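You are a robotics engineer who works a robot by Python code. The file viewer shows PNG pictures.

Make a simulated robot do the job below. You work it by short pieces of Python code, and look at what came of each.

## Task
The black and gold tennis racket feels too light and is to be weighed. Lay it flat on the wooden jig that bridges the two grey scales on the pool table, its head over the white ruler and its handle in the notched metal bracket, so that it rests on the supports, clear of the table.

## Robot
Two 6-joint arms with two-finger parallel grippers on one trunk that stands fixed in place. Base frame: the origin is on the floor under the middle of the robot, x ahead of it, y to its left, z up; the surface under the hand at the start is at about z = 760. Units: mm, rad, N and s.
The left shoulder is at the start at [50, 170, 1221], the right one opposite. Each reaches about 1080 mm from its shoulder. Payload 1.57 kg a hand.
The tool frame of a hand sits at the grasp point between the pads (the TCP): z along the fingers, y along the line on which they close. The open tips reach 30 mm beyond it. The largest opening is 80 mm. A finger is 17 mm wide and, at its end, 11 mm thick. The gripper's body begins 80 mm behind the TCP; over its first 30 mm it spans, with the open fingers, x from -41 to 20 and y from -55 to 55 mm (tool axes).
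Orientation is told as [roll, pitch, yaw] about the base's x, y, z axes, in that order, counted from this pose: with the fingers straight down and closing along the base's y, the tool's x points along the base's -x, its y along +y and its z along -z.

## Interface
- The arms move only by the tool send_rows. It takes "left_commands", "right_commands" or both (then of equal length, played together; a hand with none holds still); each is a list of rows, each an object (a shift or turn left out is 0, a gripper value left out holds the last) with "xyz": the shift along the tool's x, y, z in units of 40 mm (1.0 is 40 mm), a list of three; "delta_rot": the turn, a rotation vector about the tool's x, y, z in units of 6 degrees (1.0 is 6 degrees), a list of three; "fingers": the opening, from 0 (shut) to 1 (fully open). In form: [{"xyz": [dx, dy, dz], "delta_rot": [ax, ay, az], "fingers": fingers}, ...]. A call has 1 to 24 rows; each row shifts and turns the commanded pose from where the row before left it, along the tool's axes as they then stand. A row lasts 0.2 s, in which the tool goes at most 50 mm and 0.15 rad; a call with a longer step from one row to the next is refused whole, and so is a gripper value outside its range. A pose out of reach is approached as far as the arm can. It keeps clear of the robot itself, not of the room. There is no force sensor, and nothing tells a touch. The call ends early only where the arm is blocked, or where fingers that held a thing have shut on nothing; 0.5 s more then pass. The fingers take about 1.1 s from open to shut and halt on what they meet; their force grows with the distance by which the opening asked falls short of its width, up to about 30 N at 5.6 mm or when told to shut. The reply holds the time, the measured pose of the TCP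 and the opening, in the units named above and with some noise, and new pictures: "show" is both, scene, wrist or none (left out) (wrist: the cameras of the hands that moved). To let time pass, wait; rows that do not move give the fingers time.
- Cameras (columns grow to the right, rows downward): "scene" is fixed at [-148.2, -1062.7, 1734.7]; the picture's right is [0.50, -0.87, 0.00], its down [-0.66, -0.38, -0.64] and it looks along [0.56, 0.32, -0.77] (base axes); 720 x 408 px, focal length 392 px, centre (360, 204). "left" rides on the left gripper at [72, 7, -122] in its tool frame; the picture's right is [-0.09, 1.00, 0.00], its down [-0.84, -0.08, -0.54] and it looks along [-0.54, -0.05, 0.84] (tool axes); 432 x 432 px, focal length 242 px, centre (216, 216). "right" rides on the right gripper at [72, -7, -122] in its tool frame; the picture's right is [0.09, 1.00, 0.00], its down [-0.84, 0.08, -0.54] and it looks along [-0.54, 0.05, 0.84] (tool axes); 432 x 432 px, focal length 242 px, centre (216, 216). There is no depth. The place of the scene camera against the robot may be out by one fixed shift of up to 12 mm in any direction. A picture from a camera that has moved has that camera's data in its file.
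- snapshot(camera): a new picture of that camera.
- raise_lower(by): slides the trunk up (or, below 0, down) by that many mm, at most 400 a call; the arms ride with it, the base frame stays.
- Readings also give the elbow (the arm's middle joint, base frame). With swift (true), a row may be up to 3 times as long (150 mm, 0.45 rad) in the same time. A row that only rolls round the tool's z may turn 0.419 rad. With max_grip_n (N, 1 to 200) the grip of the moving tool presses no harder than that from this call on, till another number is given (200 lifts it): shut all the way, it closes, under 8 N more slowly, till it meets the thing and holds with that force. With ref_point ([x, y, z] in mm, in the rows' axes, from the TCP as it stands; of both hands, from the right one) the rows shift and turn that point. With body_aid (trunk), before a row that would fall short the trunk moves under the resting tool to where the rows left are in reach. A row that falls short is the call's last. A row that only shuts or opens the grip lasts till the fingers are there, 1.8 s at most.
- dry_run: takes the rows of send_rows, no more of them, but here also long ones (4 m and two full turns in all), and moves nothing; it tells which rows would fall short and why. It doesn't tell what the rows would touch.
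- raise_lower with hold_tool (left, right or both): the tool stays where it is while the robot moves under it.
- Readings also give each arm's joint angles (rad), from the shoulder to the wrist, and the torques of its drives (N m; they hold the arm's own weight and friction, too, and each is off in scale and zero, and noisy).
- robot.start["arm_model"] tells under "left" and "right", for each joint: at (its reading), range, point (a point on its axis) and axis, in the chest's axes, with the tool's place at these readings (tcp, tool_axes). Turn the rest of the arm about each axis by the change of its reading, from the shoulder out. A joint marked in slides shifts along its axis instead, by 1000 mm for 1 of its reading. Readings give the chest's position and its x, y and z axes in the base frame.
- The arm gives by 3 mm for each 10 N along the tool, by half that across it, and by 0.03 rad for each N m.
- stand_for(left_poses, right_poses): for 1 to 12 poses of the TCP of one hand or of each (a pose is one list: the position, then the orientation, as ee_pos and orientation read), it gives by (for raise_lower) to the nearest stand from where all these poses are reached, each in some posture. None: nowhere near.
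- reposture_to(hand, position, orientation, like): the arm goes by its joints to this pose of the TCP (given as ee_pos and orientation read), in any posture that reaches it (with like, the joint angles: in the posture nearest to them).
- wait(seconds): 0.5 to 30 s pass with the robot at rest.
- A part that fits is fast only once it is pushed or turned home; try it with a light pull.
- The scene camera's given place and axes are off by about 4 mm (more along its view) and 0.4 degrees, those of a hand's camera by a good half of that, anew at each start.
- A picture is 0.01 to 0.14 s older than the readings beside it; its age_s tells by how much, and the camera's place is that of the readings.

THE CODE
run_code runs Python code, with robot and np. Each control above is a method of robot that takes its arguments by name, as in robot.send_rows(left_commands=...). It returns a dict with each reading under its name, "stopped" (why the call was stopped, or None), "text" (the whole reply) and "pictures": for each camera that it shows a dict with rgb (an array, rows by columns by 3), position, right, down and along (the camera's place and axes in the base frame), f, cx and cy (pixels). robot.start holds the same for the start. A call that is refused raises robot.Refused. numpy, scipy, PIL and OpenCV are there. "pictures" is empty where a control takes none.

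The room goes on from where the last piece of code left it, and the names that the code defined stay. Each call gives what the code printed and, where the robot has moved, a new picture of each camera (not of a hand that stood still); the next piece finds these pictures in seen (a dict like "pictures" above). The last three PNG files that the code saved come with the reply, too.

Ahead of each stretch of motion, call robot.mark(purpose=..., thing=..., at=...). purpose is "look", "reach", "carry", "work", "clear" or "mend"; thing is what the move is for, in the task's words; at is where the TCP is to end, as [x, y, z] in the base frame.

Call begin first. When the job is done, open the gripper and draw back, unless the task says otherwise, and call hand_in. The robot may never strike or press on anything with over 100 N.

Request:
begin()

```text
The code runs in /workdir/runs/start0.
time: 0.0
left_ee_pos: [792.4, 169.6, 999.6]
left_orientation: [0.0, 0.001, 0.001]
left_width: 80.2
left_joint angles: [0.0, 0.0, 0.155, 0.187, 0.0, -1.571, 0.0]
left_joint torques: [0.02, 0.01, -0.06, 0.01, 0.0, 0.0, 0.0]
left_elbow: [693.0, 171.5, 1220.7]
right_ee_pos: [401.0, -564.5, 998.4]
right_orientation: [-0.002, 0.0, -0.002]
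right_width: 80.0
right_joint angles: [0.845, 0.0, 0.065, 0.065, 0.002, -1.569, -0.845]
right_joint torques: [0.13, -0.05, -0.24, 0.03, -0.02, -0.01, -0.01]
right_elbow: [333.5, -491.5, 1219.4]
trunk travel left (down, up): [-726.0, 244.0]
chest position: [0.8, -0.7, 1220.3]
chest axes: [[1.0, -0.0002, -0.0004], [0.0002, 1.0, 0.0005], [0.0004, -0.0005, 1.0]]
at 0 s; pictures: scene, right, left
```

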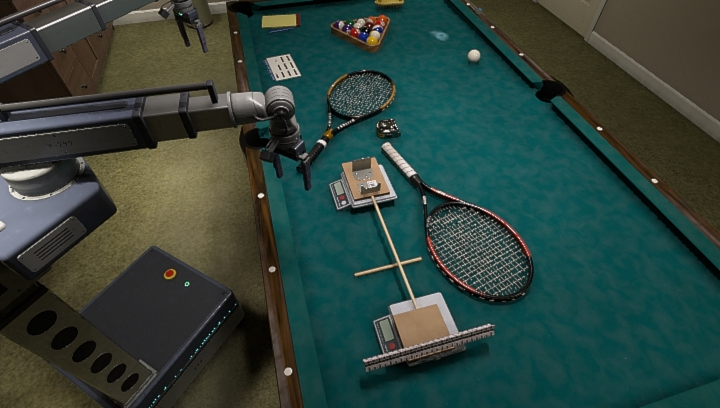

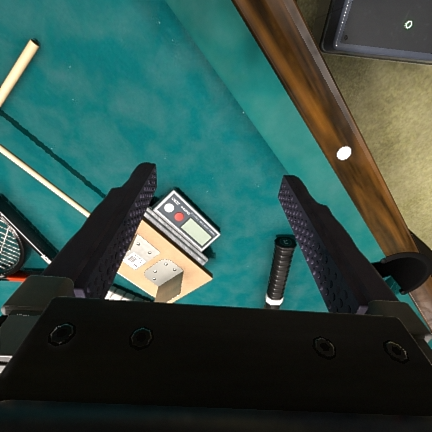

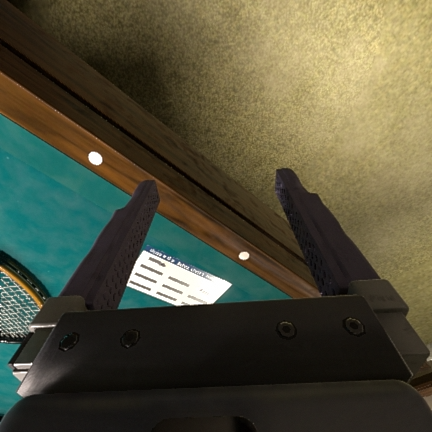

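```python
from PIL import Image
import cv2, json
S=robot.start
print({k:v for k,v in S.items() if k not in('pictures','text')})
P0=S['pictures']
for k,p in P0.items():
    print(k,{a:b for a,b in p.items() if a!='rgb'})
def crop(p,box,s,name):
    im=Image.fromarray(np.array(p['rgb']).astype(np.uint8)).crop(box)
    im=im.resize((int(im.width*s),int(im.height*s)),Image.LANCZOS); im.save(name)
crop(P0['scene'],(280,50,460,220),6,'a.png')
crop(P0['scene'],(320,230,530,400),6,'b.png')
crop(P0['right'],(0,0,432,432),2.5,'c.png')
```

```text
{'stopped': None, 'time': 0.0, 'left_ee_pos': [792.4, 169.6, 999.6], 'left_orientation': [0.0, 0.001, 0.001], 'left_width': 80.2, 'left_joint angles': [0.0, 0.0, 0.155, 0.187, 0.0, -1.571, 0.0], 'left_joint torques': [0.02, 0.01, -0.06, 0.01, 0.0, 0.0, 0.0], 'left_elbow': [693.0, 171.5, 1220.7], 'right_ee_pos': [401.0, -564.5, 998.4], 'right_orientation': [-0.002, 0.0, -0.002], 'right_width': 80.0, 'right_joint angles': [0.845, 0.0, 0.065, 0.065, 0.002, -1.569, -0.845], 'right_joint torques': [0.13, -0.05, -0.24, 0.03, -0.02, -0.01, -0.01], 'right_elbow': [333.5, -491.5, 1219.4], 'trunk travel left (down, up)': [-726.0, 244.0], 'chest position': [0.8, -0.7, 1220.3], 'chest axes': [[1.0, -0.0002, -0.0004], [0.0002, 1.0, 0.0005], [0.0004, -0.0005, 1.0]], 'arm_model': {'left': {'at': [0.0, 0.0, 0.15516, 0.18745, 0.0, -1.5708, 0.0], 'range': [[-1.8675, 1.8675], [0.0, 0.0], [0.0, 0.24435], [0.0, 0.24435], [-2.86234, 2.86234], [-2.00713, 2.00713], [-3.00197, 3.00197]], 'point': [[49.5, 170.6, -109.4], [49.5, 170.7, 0.6], [484.6, 170.7, 0.8], [692.0, 170.7, 0.9], [692.0, 170.7, 0.9], [792.0, 170.7, 0.9], [792.1, 170.6, -64.1]], 'axis': [[-0.0004, 0.0005, 1.0], [0.0, 0.0, 0.0], [1.0, 0.0, 0.0004], [1.0, 0.0, 0.0004], [-1.0, 0.0, -0.0004], [0.0,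 -1.0, 0.0005], [-0.0004, 0.0005, 1.0]], 'slides': [False, False, True, True, False, False, False], 'tcp': [792.1, 170.6, -219.1], 'tool_axes': [[-1.0, 0.0, -0.0004], [0.0, 1.0, -0.0005], [0.0004, -0.0005, -1.0]]}, 'right': {'at': [0.84387, 0.0, 0.06388, 0.06388, 0.00105, -1.56923, -0.84439], 'range': [[-1.8675, 1.8675], [0.0, 0.0], [0.0, 0.24435], [0.0, 0.24435], [-2.86234, 2.86234], [-2.00713, 2.00713], [-3.00197, 3.00197]], 'point': [[49.5, -169.4, -109.2], [49.5, -169.3, 0.8], [278.0, -426.3, 1.0], [333.7, -488.9, 1.1], [333.7, -488.9, 1.1], [400.2, -563.7, 1.2], [400.3, -563.7, -63.8]], 'axis': [[0.0004, -0.0005, -1.0], [0.0, 0.0, 0.0], [0.6646, -0.7472, 0.0007], [0.6646, -0.7472, 0.0007], [0.6646, -0.7472, 0.0007], [-0.7472, -0.6646, -0.0011], [0.0023, -0.001, -1.0]], 'slides': [False, False, True, True, False, False, False], 'tcp': [400.7, -563.9, -218.8], 'tool_axes': [[-1.0, -0.0004, -0.0023], [-0.0004, 1.0, -0.001], [0.0023, -0.001, -1.0]]}}}
scene {'position': array([ -148.2, -1062.7,  1734.7]), 'right': array([ 0.4986, -0.8668,  0.    ]), 'down': array([-0.6639, -0.3819, -0.643 ]), 'along': array([ 0.5574,  0.3206, -0.7659]), 'f': 392.0, 'cx': 360.0, 'cy': 204.0, 'age_s': 0.1}
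right {'position': array([ 328. , -572.5, 1121.9]), 'right': array([-9.150e-02,  9.958e-01, -6.000e-04]), 'down': array([0.8362, 0.0771, 0.543 ]), 'along': array([ 0.5407,  0.0492, -0.8398]), 'f': 242.5, 'cx': 216.0, 'cy': 216.0, 'age_s': 0.078}
left {'position': array([ 719.5,  175.6, 1122.1]), 'right': array([9.240e-02, 9.957e-01, 5.000e-04]), 'down': array([ 0.8375, -0.078 ,  0.5408]), 'along': array([ 0.5386, -0.0495, -0.8411]), 'f': 242.5, 'cx': 216.0, 'cy': 216.0, 'age_s': 0.09}
at 0 s; pictures: a.png, b.png, c.png
```

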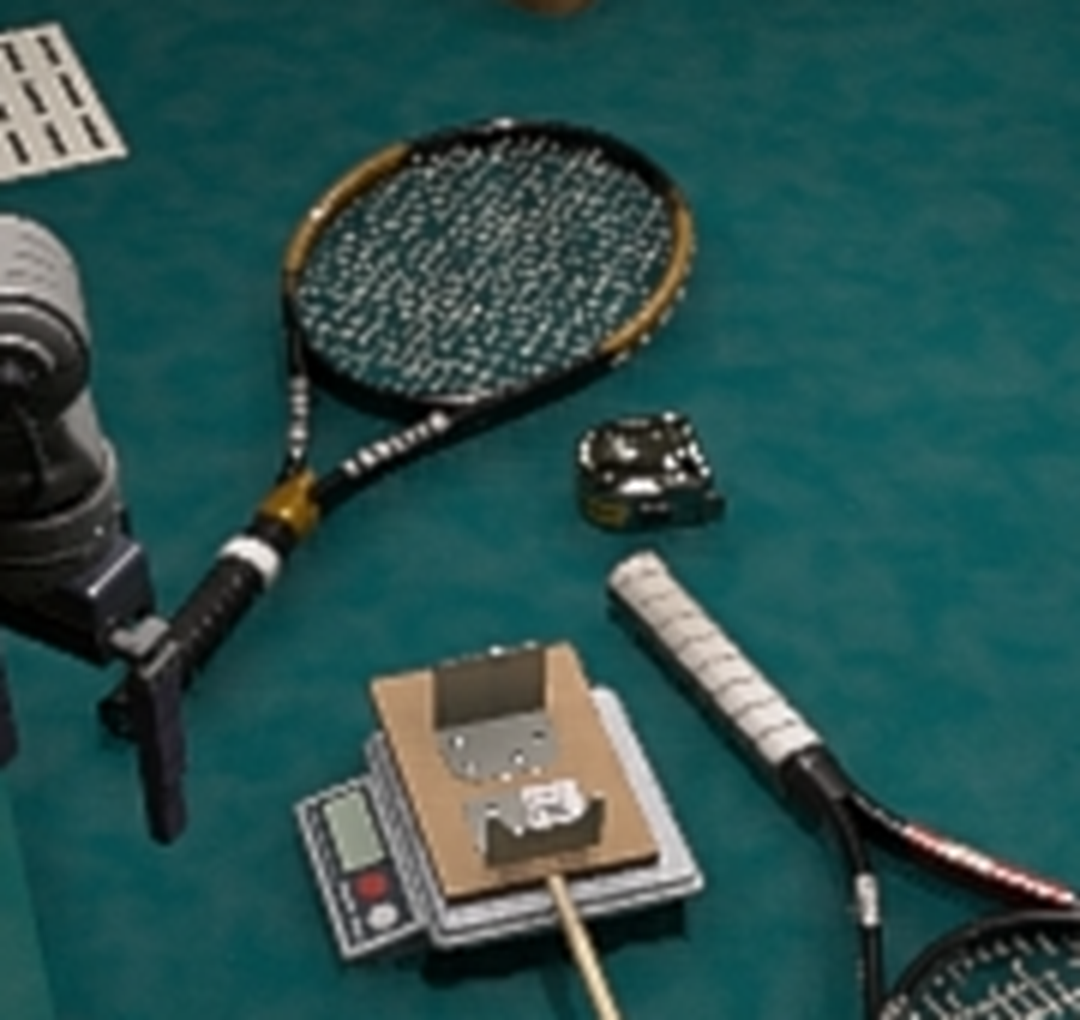

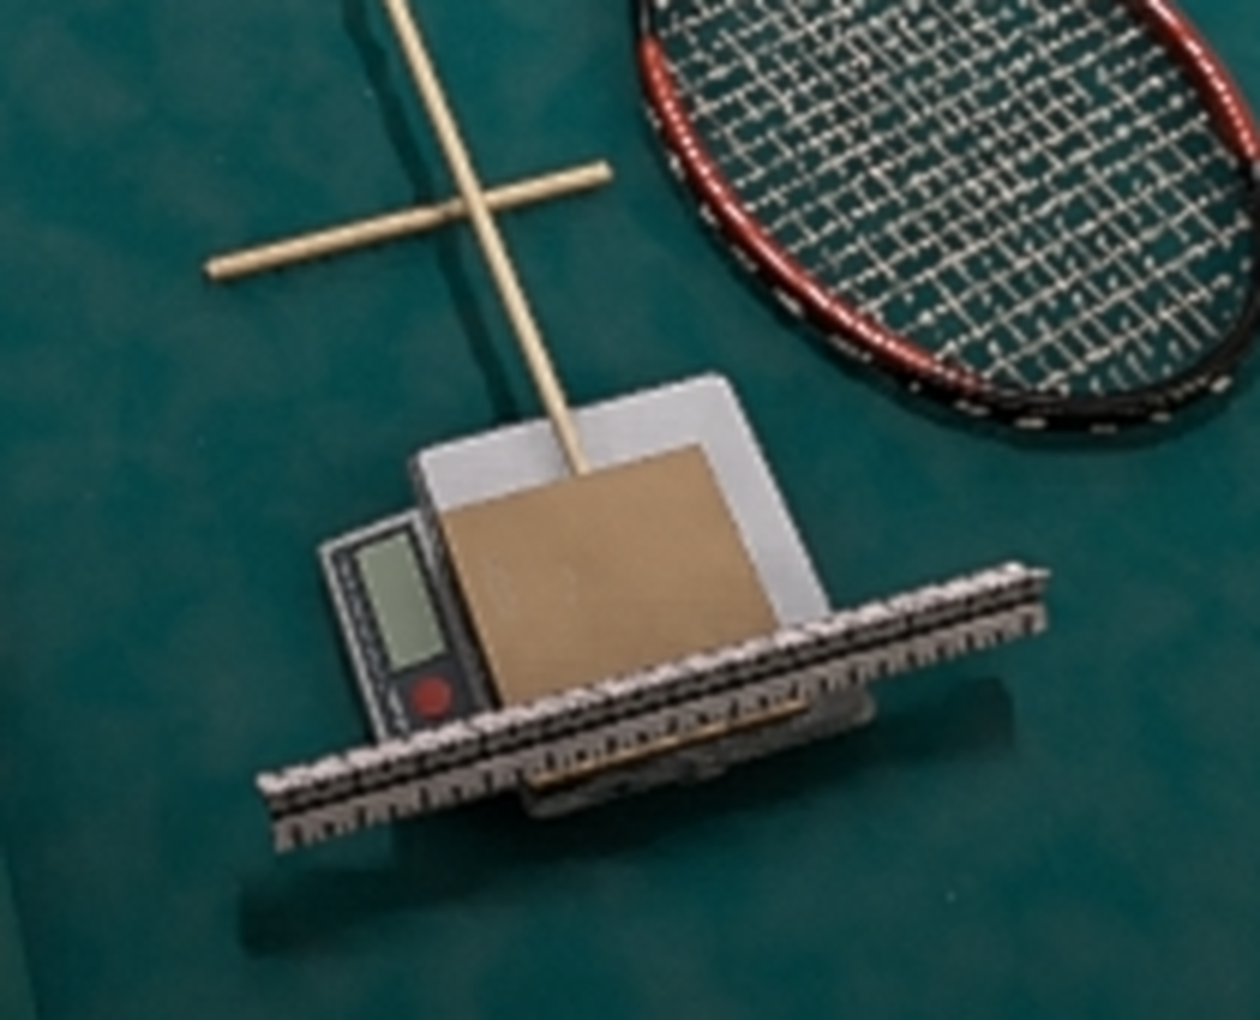

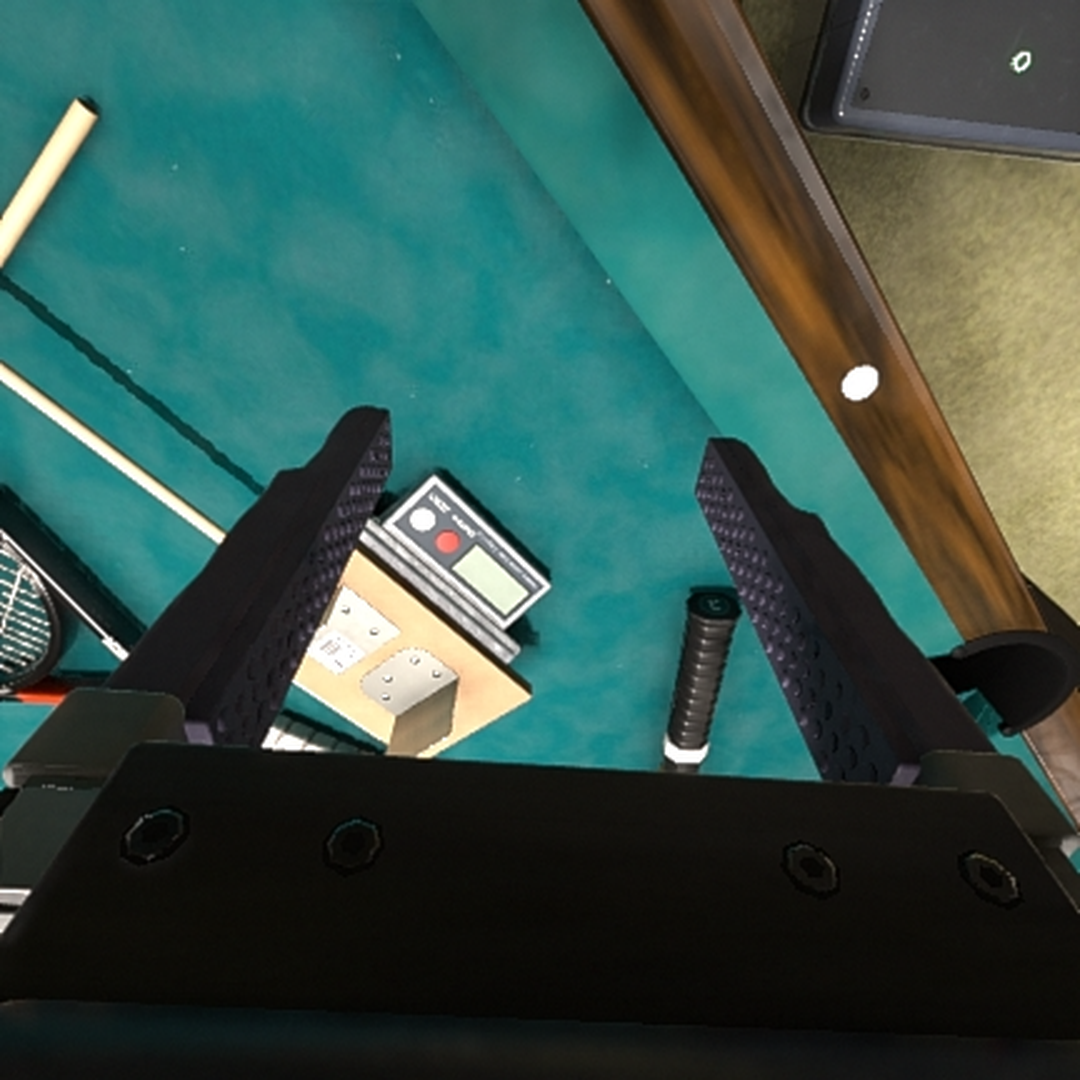

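```python
def avg(cam,n=8):
    L=[robot.snapshot(camera=cam)['pictures'][cam] for i in range(n)]
    p=dict(L[0]); p['rgb']=np.mean([np.array(q['rgb'],float) for q in L],0)
    for k in('position','right','down','along'): p[k]=np.mean([q[k] for q in L],0)
    return p
A={c:avg(c) for c in('scene','right','left')}
def ray(p,u,v):
    d=np.array(p['along'])+np.array(p['right'])*(u-p['cx'])/p['f']+np.array(p['down'])*(v-p['cy'])/p['f']
    return np.array(p['position'],float),d/np.linalg.norm(d)
def onz(p,u,v,z):
    o,d=ray(p,u,v); return o+d*(z-o[2])/d[2]
def proj(p,X):
    d=np.array(X,float)-p['position']; z=d@p['along']
    return np.stack([p['cx']+p['f']*(d@p['right'])/z,p['cy']+p['f']*(d@p['down'])/z],-1)
def tri(*obs):
    M=np.zeros((3,3));b=np.zeros(3);R=[]
    for p,u,v in obs:
        o,d=ray(p,u,v);Q=np.eye(3)-np.outer(d,d);M+=Q;b+=Q@o;R.append((o,Q))
    X=np.linalg.solve(M,b)
    return X.round(1),[round(float(np.linalg.norm(Q@(X-o))),1) for o,Q in R]
np.set_printoptions(suppress=True,precision=3)
sc,rc,lc=A['scene'],A['right'],A['left']
def a_(x,y): return (sc,280+x/6,50+y/6)
def b_(x,y): return (sc,320+x/6,230+y/6)
def c_(x,y): return (rc,x/2.5,y/2.5)
print('red',tri(a_(371,886),c_(447,541)))
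print('white',tri(a_(383,917),c_(423,519)))
print('board corner',tri(a_(371,683),c_(532,693)))
print('dowel end',tri(b_(208,270),c_(86,107)))
print('rail dot',tri((sc,261,196),c_(860,382)))
print('collar',tri(a_(250,553),c_(687,752)))
print('butt',tri(a_(118,715),c_(714,603)))
print('back plate bottom',tri(a_(437,730),c_(458,680)))
print('back plate top',tri(a_(435,665),c_(396,716)))
def ortho(p,z,x0,x1,y0,y1,s,name=None,grid=100):
    # up = +x, left=+y
    xs=np.arange(x1,x0,-1/s);ys=np.arange(y1,y0,-1/s)
    X,Y=np.meshgrid(xs,ys,indexing='ij')
    uv=proj(p,np.stack([X,Y,np.full_like(X,z)],-1))-0.5
    im=cv2.remap(np.array(p['rgb']).astype(np.float32),uv[...,0].astype(np.float32),uv[...,1].astype(np.float32),cv2.INTER_CUBIC).clip(0,255).astype(np.uint8)
    if grid:
      for x in range(int(np.ceil(x0/grid))*grid,int(x1),grid):
        r=int((x1-x)*s);cv2.line(im,(0,r),(im.shape[1],r),(255,255,0),1);cv2.putText(im,str(x),(2,r-2),0,.45,(255,255,255),1)
      for y in range(int(np.ceil(y0/grid))*grid,int(y1),grid):
        c=int((y1-y)*s);cv2.line(im,(c,0),(c,im.shape[0]),(255,255,0),1);cv2.putText(im,str(y),(c+2,12),0,.45,(255,255,255),1)
    if name: Image.fromarray(im).save(name)
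    return im
ortho(sc,775,-100,1400,-1400,400,0.75,'a.png')
crop(sc,(0,0,720,408),2.2,'b.png')
crop(lc,(0,0,432,432),2.5,'c.png')
```

```text
red (array([ 529.6, -610.5,  806.1]), [6.5, 6.5])
white (array([ 517.6, -625.4,  802. ]), [6.6, 6.6])
board corner (array([ 622.5, -551.4,  843.2]), [2.9, 2.9])
dowel end (array([ 325.6, -779.5,  777.1]), [6.8, 6.8])
rail dot (array([ 425.2, -365.8,  767.1]), [6.0, 6.0])
collar (array([ 677.1, -436.1,  841.4]), [0.7, 0.7])
butt (array([ 521.6, -460.1,  862.3]), [4.4, 4.4])
back plate bottom (array([ 612.2, -599.7,  843.2]), [4.9, 4.9])
back plate top (array([ 573.7, -621.1,  919.8]), [4.7, 4.7])
at 0 s; pictures: a.png, b.png, c.png
```

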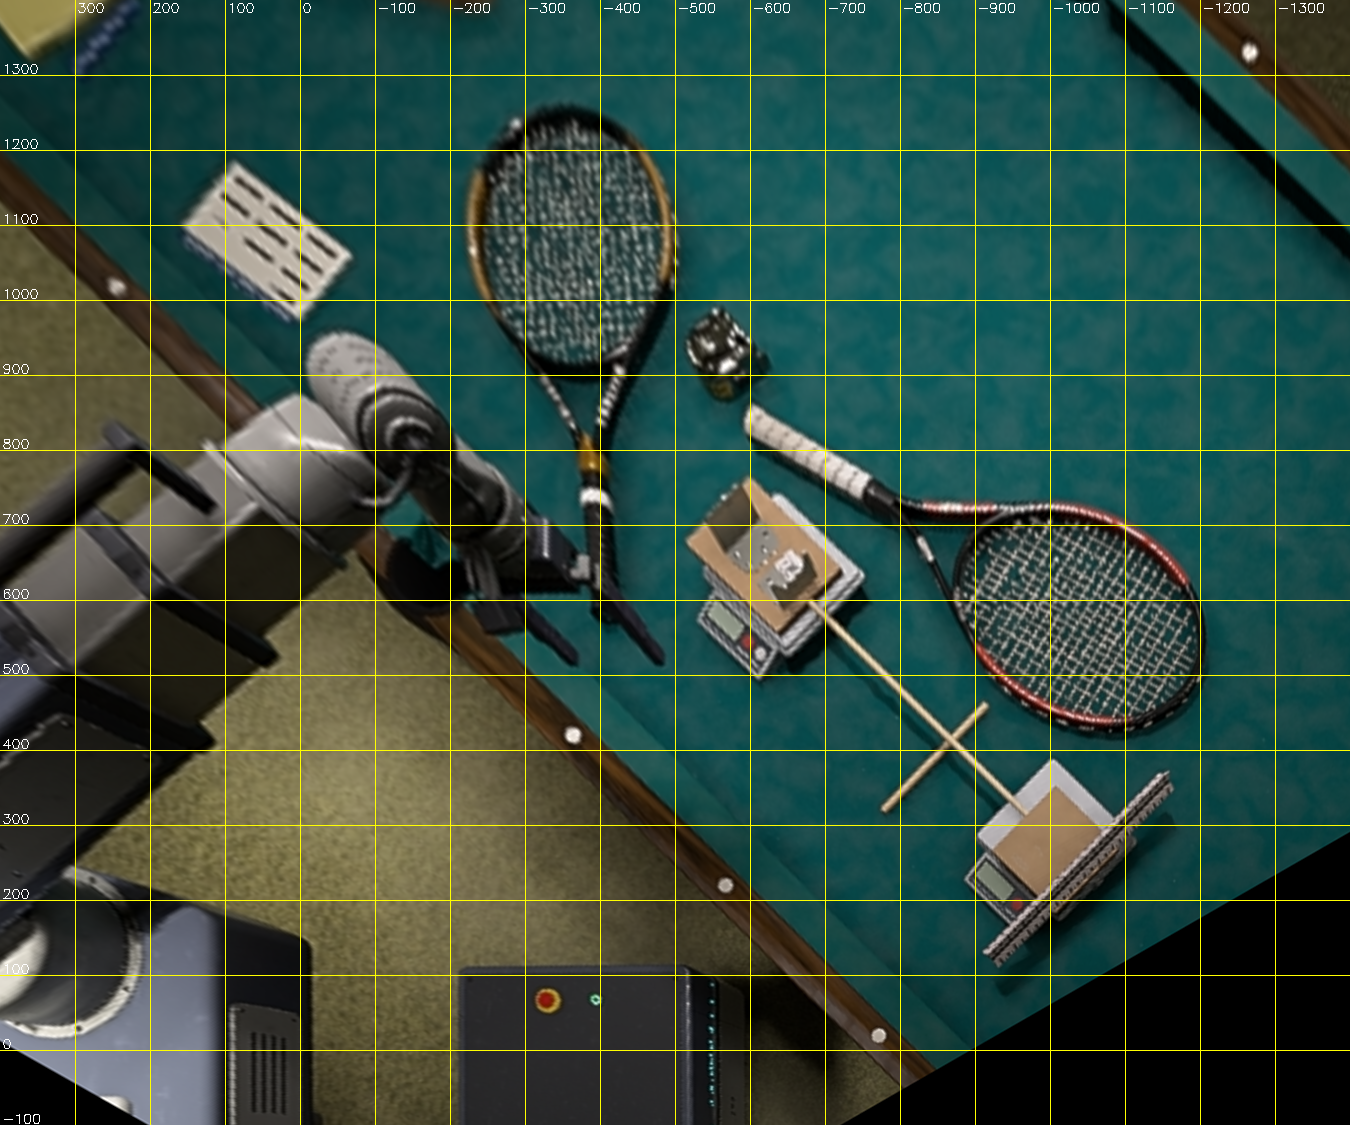

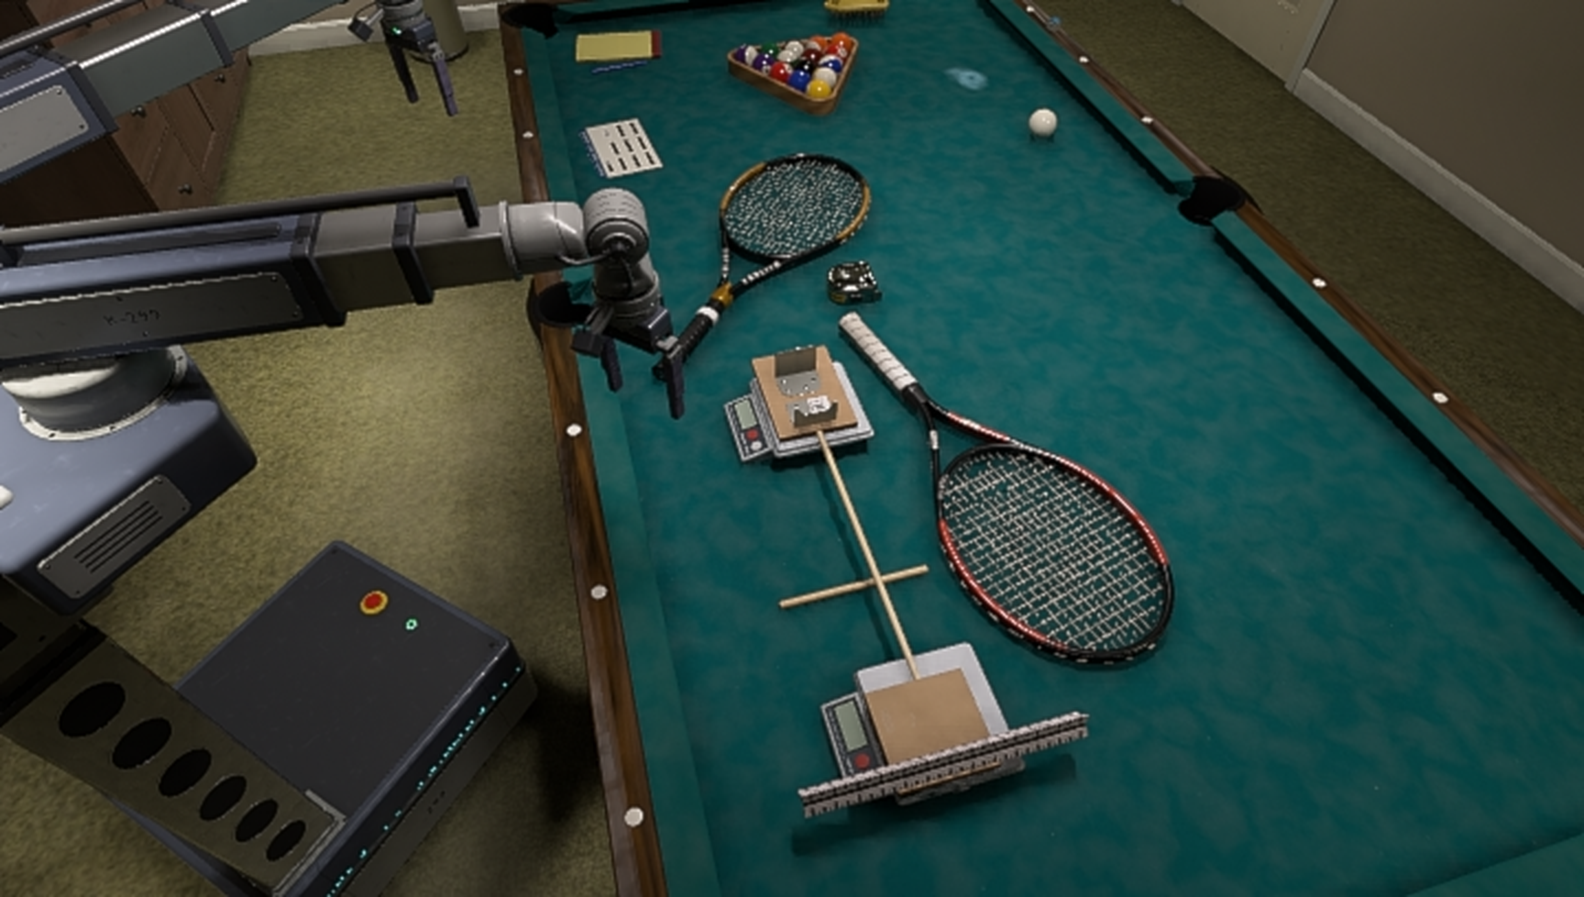

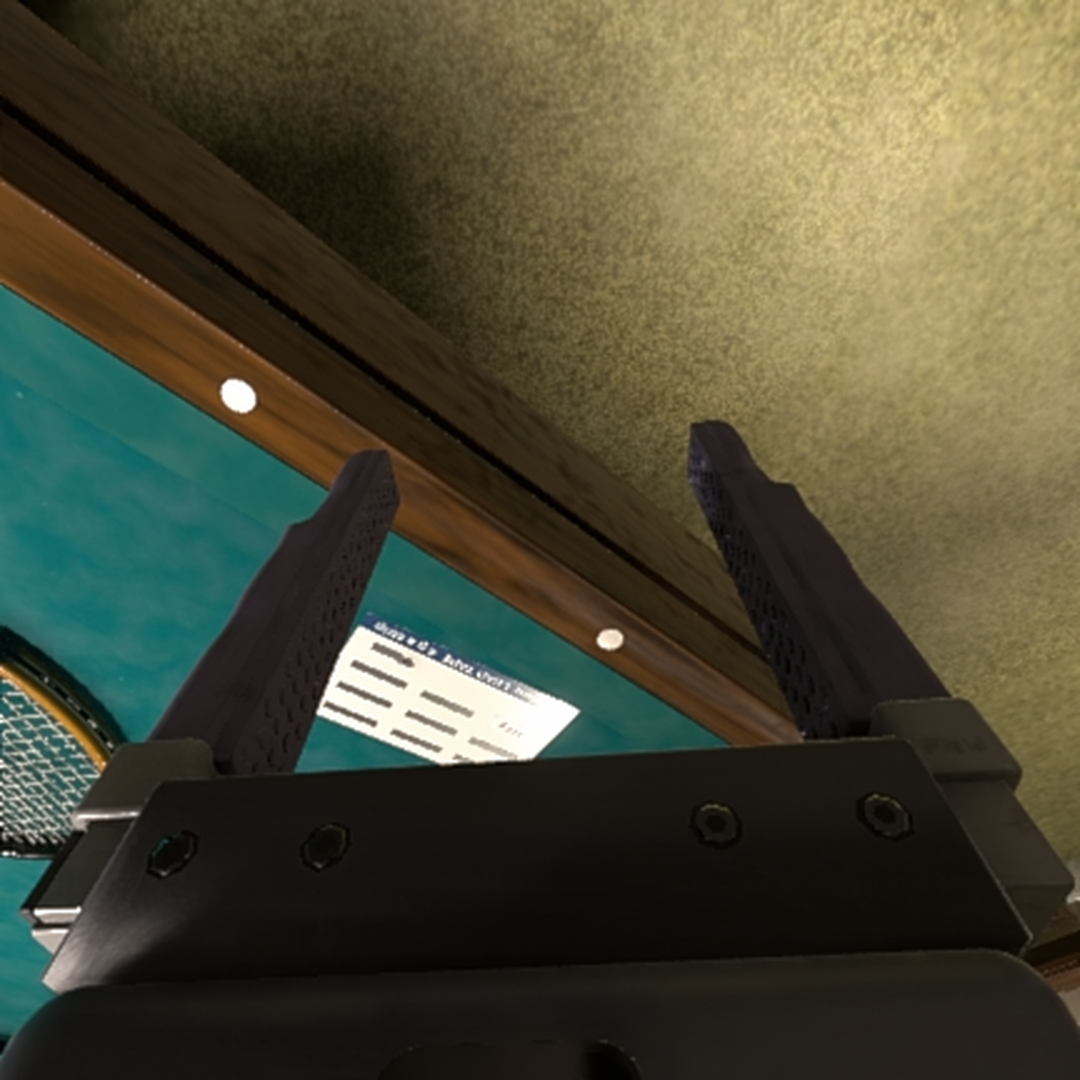

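```python
for kw in [dict(right_commands=[{'xyz':[0,0,.5]}]*10),dict(right_commands=[{'xyz':[0,0,.5]}]*10,left_commands=[{'xyz':[0,0,.5]}]*10),dict(right_commands=[{'xyz':[-12,5.5,0]},{'xyz':[0,0,5]}])]:
    try: print(robot.dry_run(**kw)['text'])
    except Exception as e: print('ERR',e)
print(robot.stand_for(right_poses=[[880,-340,795,0,0,0.45]])['text'])
print(robot.stand_for(right_poses=[[880,-425,795,0,0,-0.35]])['text'])
print('rail outer edge', [onz(lc,x/2.5,y/2.5,800) for x,y in [(0,180),(300,382),(700,660)]])
print('dots',onz(lc,238/2.5,395/2.5,800),onz(lc,610/2.5,639/2.5,800),onz(rc,344,152.8,800))
crop(sc,(150,0,330,100),7,'a.png')
crop(sc,(240,120,420,220),8,'b.png')
crop(rc,(100,170,320,320),6,'c.png')
```

```text
right hand would fall short: row 1, 2, 3, 4, 5, 6, 7, 8, 9, 10 (row 1: the arm can't take that pose from this posture; short by 20.0 mm and 0.0 rad; the last pose is in reach with the trunk moved by -200.0 mm; with body_aid the robot looks for a place from which the rows are in reach)
left hand would fall short: row 1, 2, 3, 4, 5, 6, 7, 8, 9, 10 (row 1: the arm can't take that pose from this posture; short by 20.0 mm and 0.0 rad; the last pose is in reach with the trunk moved by -200.0 mm; with body_aid the robot looks for a place from which the rows are in reach)
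right hand would fall short: row 1, 2, 3, 4, 5, 6, 7, 8, 9, 10 (row 1: the arm can't take that pose from this posture; short by 20.0 mm and 0.0 rad; the last pose is in reach with the trunk moved by -200.0 mm; with body_aid the robot looks for a place from which the rows are in reach)
right hand would fall short: row 2 (row 2: the arm is stretched; short by 199.0 mm and 0.0 rad; the last pose is in reach with the trunk moved by -200.0 mm; with body_aid the robot looks for a place from which the rows are in reach)
by: None
by: None
rail outer edge [array([708.136, -70.979, 800.   ]), array([812.549,  36.775, 800.   ]), array([1039.334,  262.428,  800.   ])]
dots [816.48   0.78 800.  ] [1013.059  198.164  800.   ] [ 418.006 -390.593  800.   ]
at 0 s; pictures: scene, a.png, b.png, c.png
```

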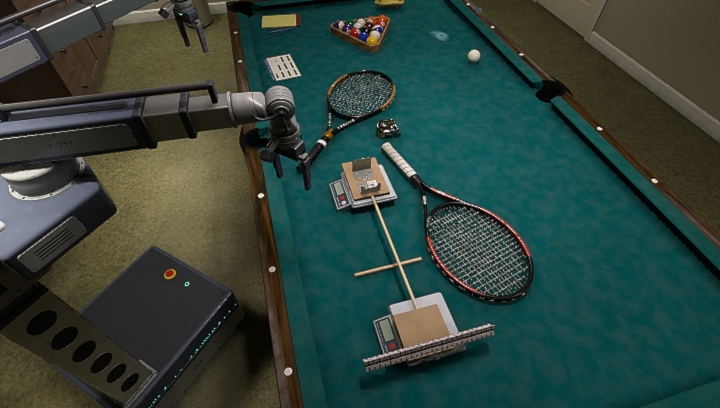

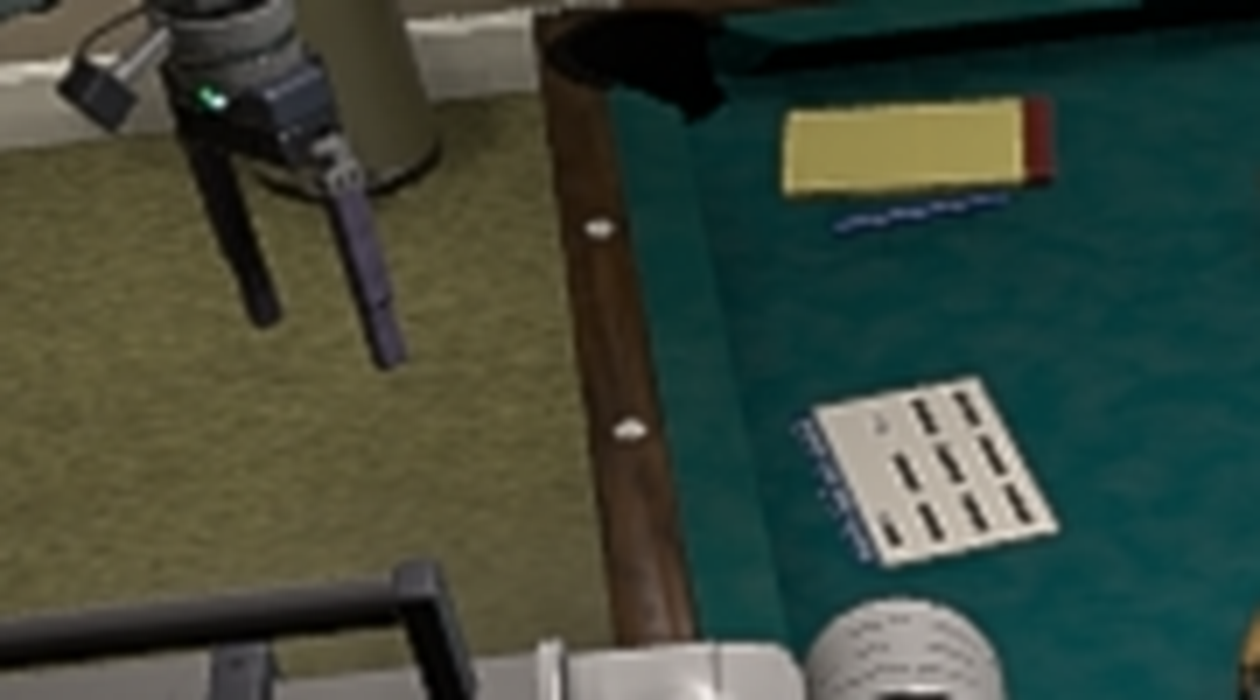

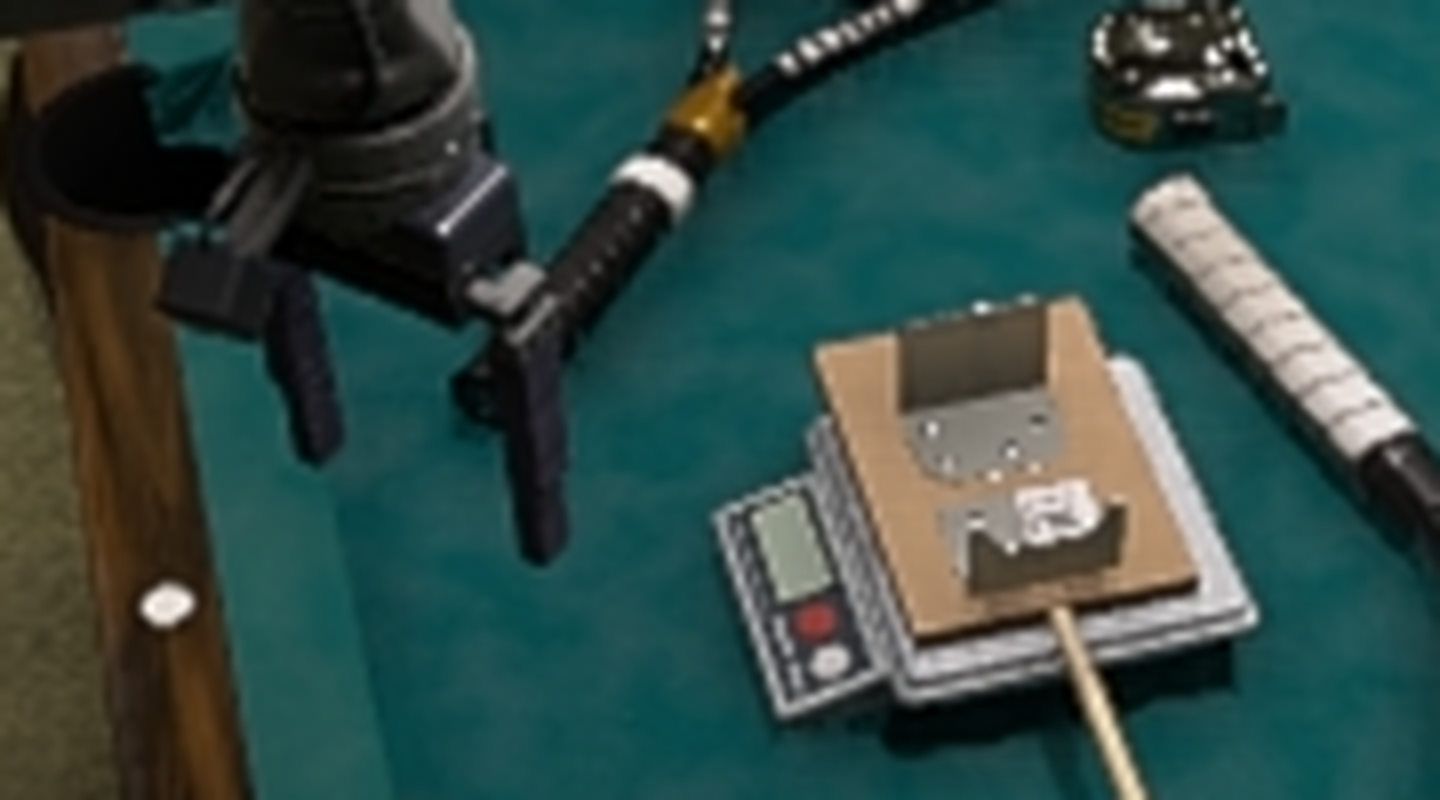

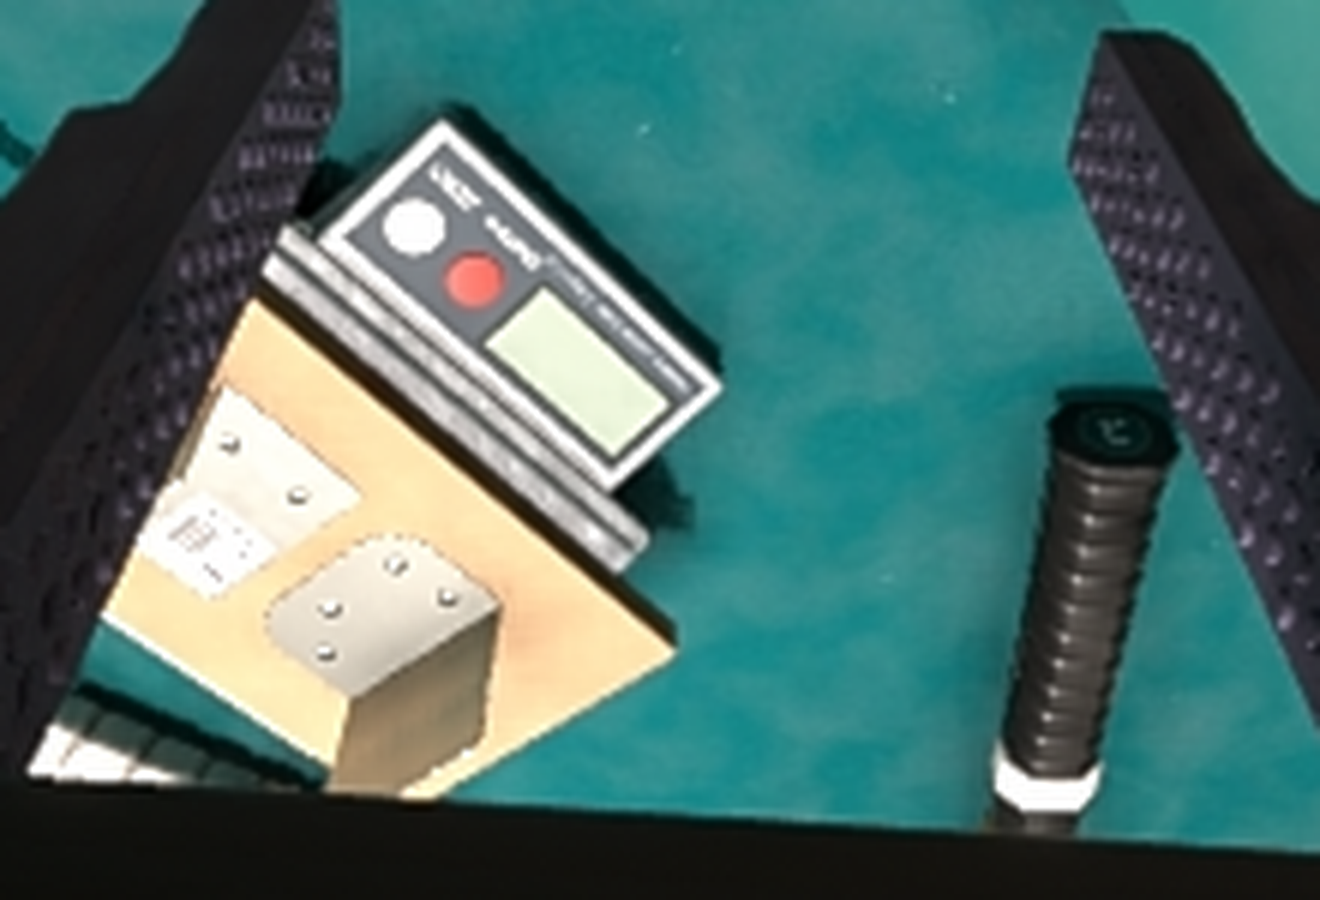

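```python
from scipy.spatial.transform import Rotation as Rot
R0=np.diag([-1.,1,-1])
def Rm(o): return Rot.from_euler('xyz',o).as_matrix()@R0
def rows_from(p0,o0,poses,fingers=None):
    rows=[];p=np.array(p0,float);R=Rm(o0)
    for i,(q,o) in enumerate(poses):
        R2=Rm(o);q=np.array(q,float)
        r={'xyz':(R.T@(q-p)/40).tolist(),'delta_rot':(Rot.from_matrix(R.T@R2).as_rotvec()/np.radians(6)).tolist()}
        if fingers is not None: r['fingers']=float(fingers[i] if hasattr(fingers,'__len__') else fingers)
        rows.append(r);p=q;R=R2
    return rows
def ease(n):
    t=np.arange(1,n+1)/n; return 0.35*t+0.65*(3*t*t-2*t**3)
def line(p0,o0,p1,o1,n):
    p0,o0,p1,o1=[np.array(a,float) for a in(p0,o0,p1,o1)]
    return [(p0+(p1-p0)*s,o0+(o1-o0)*s) for s in ease(n)]
def state(n=6):
    L=[robot.snapshot(camera='right') for i in range(n)]
    return L
r=robot.snapshot(camera='right');print(r['text']);print(r.keys())
p0=[401,-564.5,999.5]
for tgt,yaw in [([880,-340],.45),([880,-425],-.35),([905,-320],.45),([860,-380],0.08)]:
    print(tgt,robot.dry_run(right_commands=rows_from(p0,[0,0,0],line(p0,[0,0,0],tgt+[999.5],[0,0,yaw],16)))['text'])
```

```text
taken
dict_keys(['stopped', 'text', 'taken', 'pictures'])
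[880, -340] right hand would fall short: row 14 (row 14: the arm can't take that pose from this posture; short by 11.0 mm and 0.0 rad; another posture of the arm reaches the last pose; with body_aid the robot looks for a place from which the rows are in reach)
[880, -425] right hand would fall short: row 14 (row 14: the arm is stretched; short by 10.0 mm and 0.0 rad; no clear posture reaches the last pose from here; with body_aid the robot looks for a place from which the rows are in reach)
[905, -320] right hand would fall short: row 14 (row 14: the arm is stretched; short by 11.0 mm and 0.0 rad; no clear posture reaches the last pose from here; with body_aid the robot looks for a place from which the rows are in reach)
[860, -380] right hand would fall short: row 14 (row 14: the arm can't take that pose from this posture; short by 10.0 mm and 0.0 rad; another posture of the arm reaches the last pose; with body_aid the robot looks for a place from which the rows are in reach)
at 0 s; pictures: scene
```

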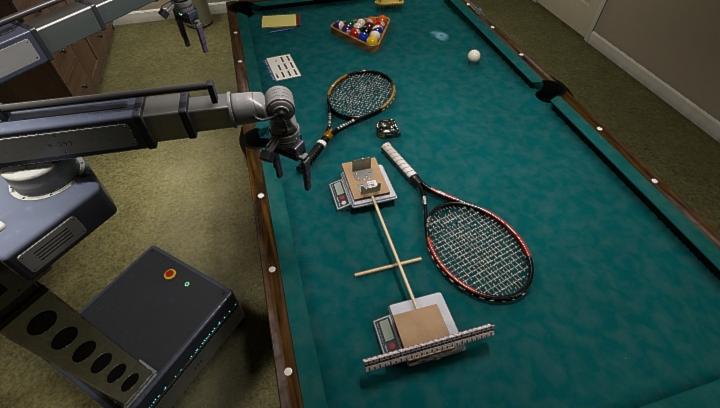

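```python
m=S['arm_model']['right']
Ca=np.array(S['chest axes']).T
Rt=Ca@np.array(m['tool_axes']).T
o0=Rot.from_matrix(Rt@R0).as_euler('xyz');print(o0*1000, Ca@np.array(m['tcp'])+S['chest position'])
p0=np.array([401.3,-564.4,1000.])
for tgt,yaw in [([880,-340],.45),([880,-425],-.35),([905,-320],.45),([860,-380],0.08),([920,-310],.45)]:
    print(tgt,robot.dry_run(right_commands=rows_from(p0,o0,line(p0,[0,0,0],tgt+[1000],[0,0,yaw],16)))['text'])
```

```text
[-0.5 -1.9  0.2] [ 401.3   -564.571 1001.058]
[880, -340] every row is in reach
[880, -425] every row is in reach
[905, -320] right hand would fall short: row 16 (row 16: joint 2, 3 at its end (1 is at the shoulder); short by 8.0 mm and 0.0 rad; no clear posture reaches the last pose from here; with body_aid the robot looks for a place from which the rows are in reach)
[860, -380] every row is in reach
[920, -310] right hand would fall short: row 16 (row 16: joint 2, 3 at its end (1 is at the shoulder); short by 16.0 mm and 0.017 rad; no clear posture reaches the last pose from here; with body_aid the robot looks for a place from which the rows are in reach)
at 0 s; pictures: scene
```

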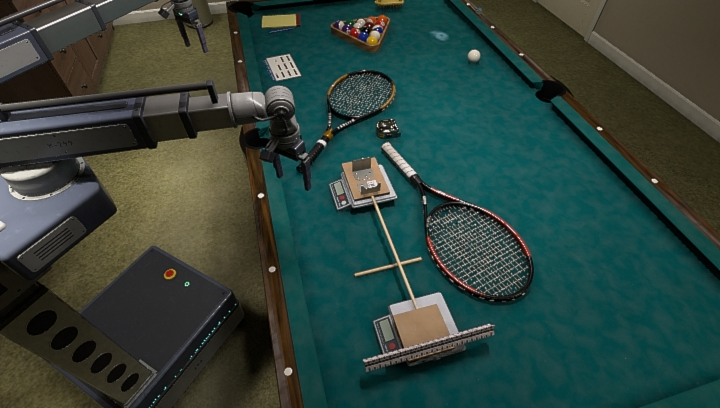

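```python
cur=[p0.copy(),o0.copy()]
def show(r):
    print(r['stopped'],{k:r[k] for k in('time','right_ee_pos','right_orientation','right_width','right_joint angles','right_joint torques','left_ee_pos','chest position')})
def play(poses,fingers=None,dry=False,**kw):
    rows=rows_from(cur[0],cur[1],poses,fingers)
    t=robot.dry_run(right_commands=rows)['text']
    if dry or 'every row is in reach' not in t:
        print('DRY:',t);return None
    r=robot.send_rows(right_commands=rows,**kw)
    cur[0]=np.array(poses[-1][0],float);cur[1]=np.array(poses[-1][1],float)
    show(r);return r
robot.mark(purpose='reach',thing='black and gold tennis racket',at=[880,-340,795])
r=play(line(p0,[0,0,0],[640,-455,1000],[0,0,0],9),fingers=np.linspace(.95,.5,9))
if r:
    print(r['text'])
    r1=avg('right');s1=avg('scene')
    crop(r1,(0,0,432,432),2.5,'a.png')
    crop(r1,(0,0,160,180),7,'b.png')
    crop(s1,(280,50,460,220),6,'c.png')
```

```text
None {'time': 2.5, 'right_ee_pos': [550.6, -499.1, 999.0], 'right_orientation': [0.004, -0.002, -0.002], 'right_width': 53.6, 'right_joint angles': [0.583, 0.0, 0.099, 0.099, 0.003, -1.571, -0.583], 'right_joint torques': [0.83, -0.07, -0.3, -0.16, -0.02, -0.03, -0.05], 'left_ee_pos': [792.5, 170.0, 999.5], 'chest position': [1.1, -0.5, 1220.3]}
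time: 2.5
left_ee_pos: [792.5, 170.0, 999.5]
left_orientation: [0.002, 0.003, 0.001]
left_width: 80.2
left_joint angles: [0.0, 0.0, 0.155, 0.187, 0.0, -1.571, 0.0]
left_joint torques: [-0.33, 0.02, 0.05, 0.12, 0.0, 0.01, 0.0]
left_elbow: [693.0, 171.5, 1220.7]
right_ee_pos: [550.6, -499.1, 999.0]
right_orientation: [0.004, -0.002, -0.002]
right_width: 53.6
right_joint angles: [0.583, 0.0, 0.099, 0.099, 0.003, -1.571, -0.583]
right_joint torques: [0.83, -0.07, -0.3, -0.16, -0.02, -0.03, -0.05]
right_elbow: [467.4, -443.5, 1223.0]
right hand out of reach, approached as far as the arm can: row 6 (row 6: the arm can't take that pose from this posture; short by 26.0 mm and 0.0 rad)
right joints allow a turn about the tool's z of: [3.491, -2.269]
trunk travel left (down, up): [-726.0, 244.0]
chest position: [1.1, -0.5, 1220.3]
chest axes: [[1.0, 0.0, -0.0006], [0.0, 1.0, 0.0005], [0.0006, -0.0005, 1.0]]
at 2 s; pictures: scene, right, a.png, b.png, c.png
```

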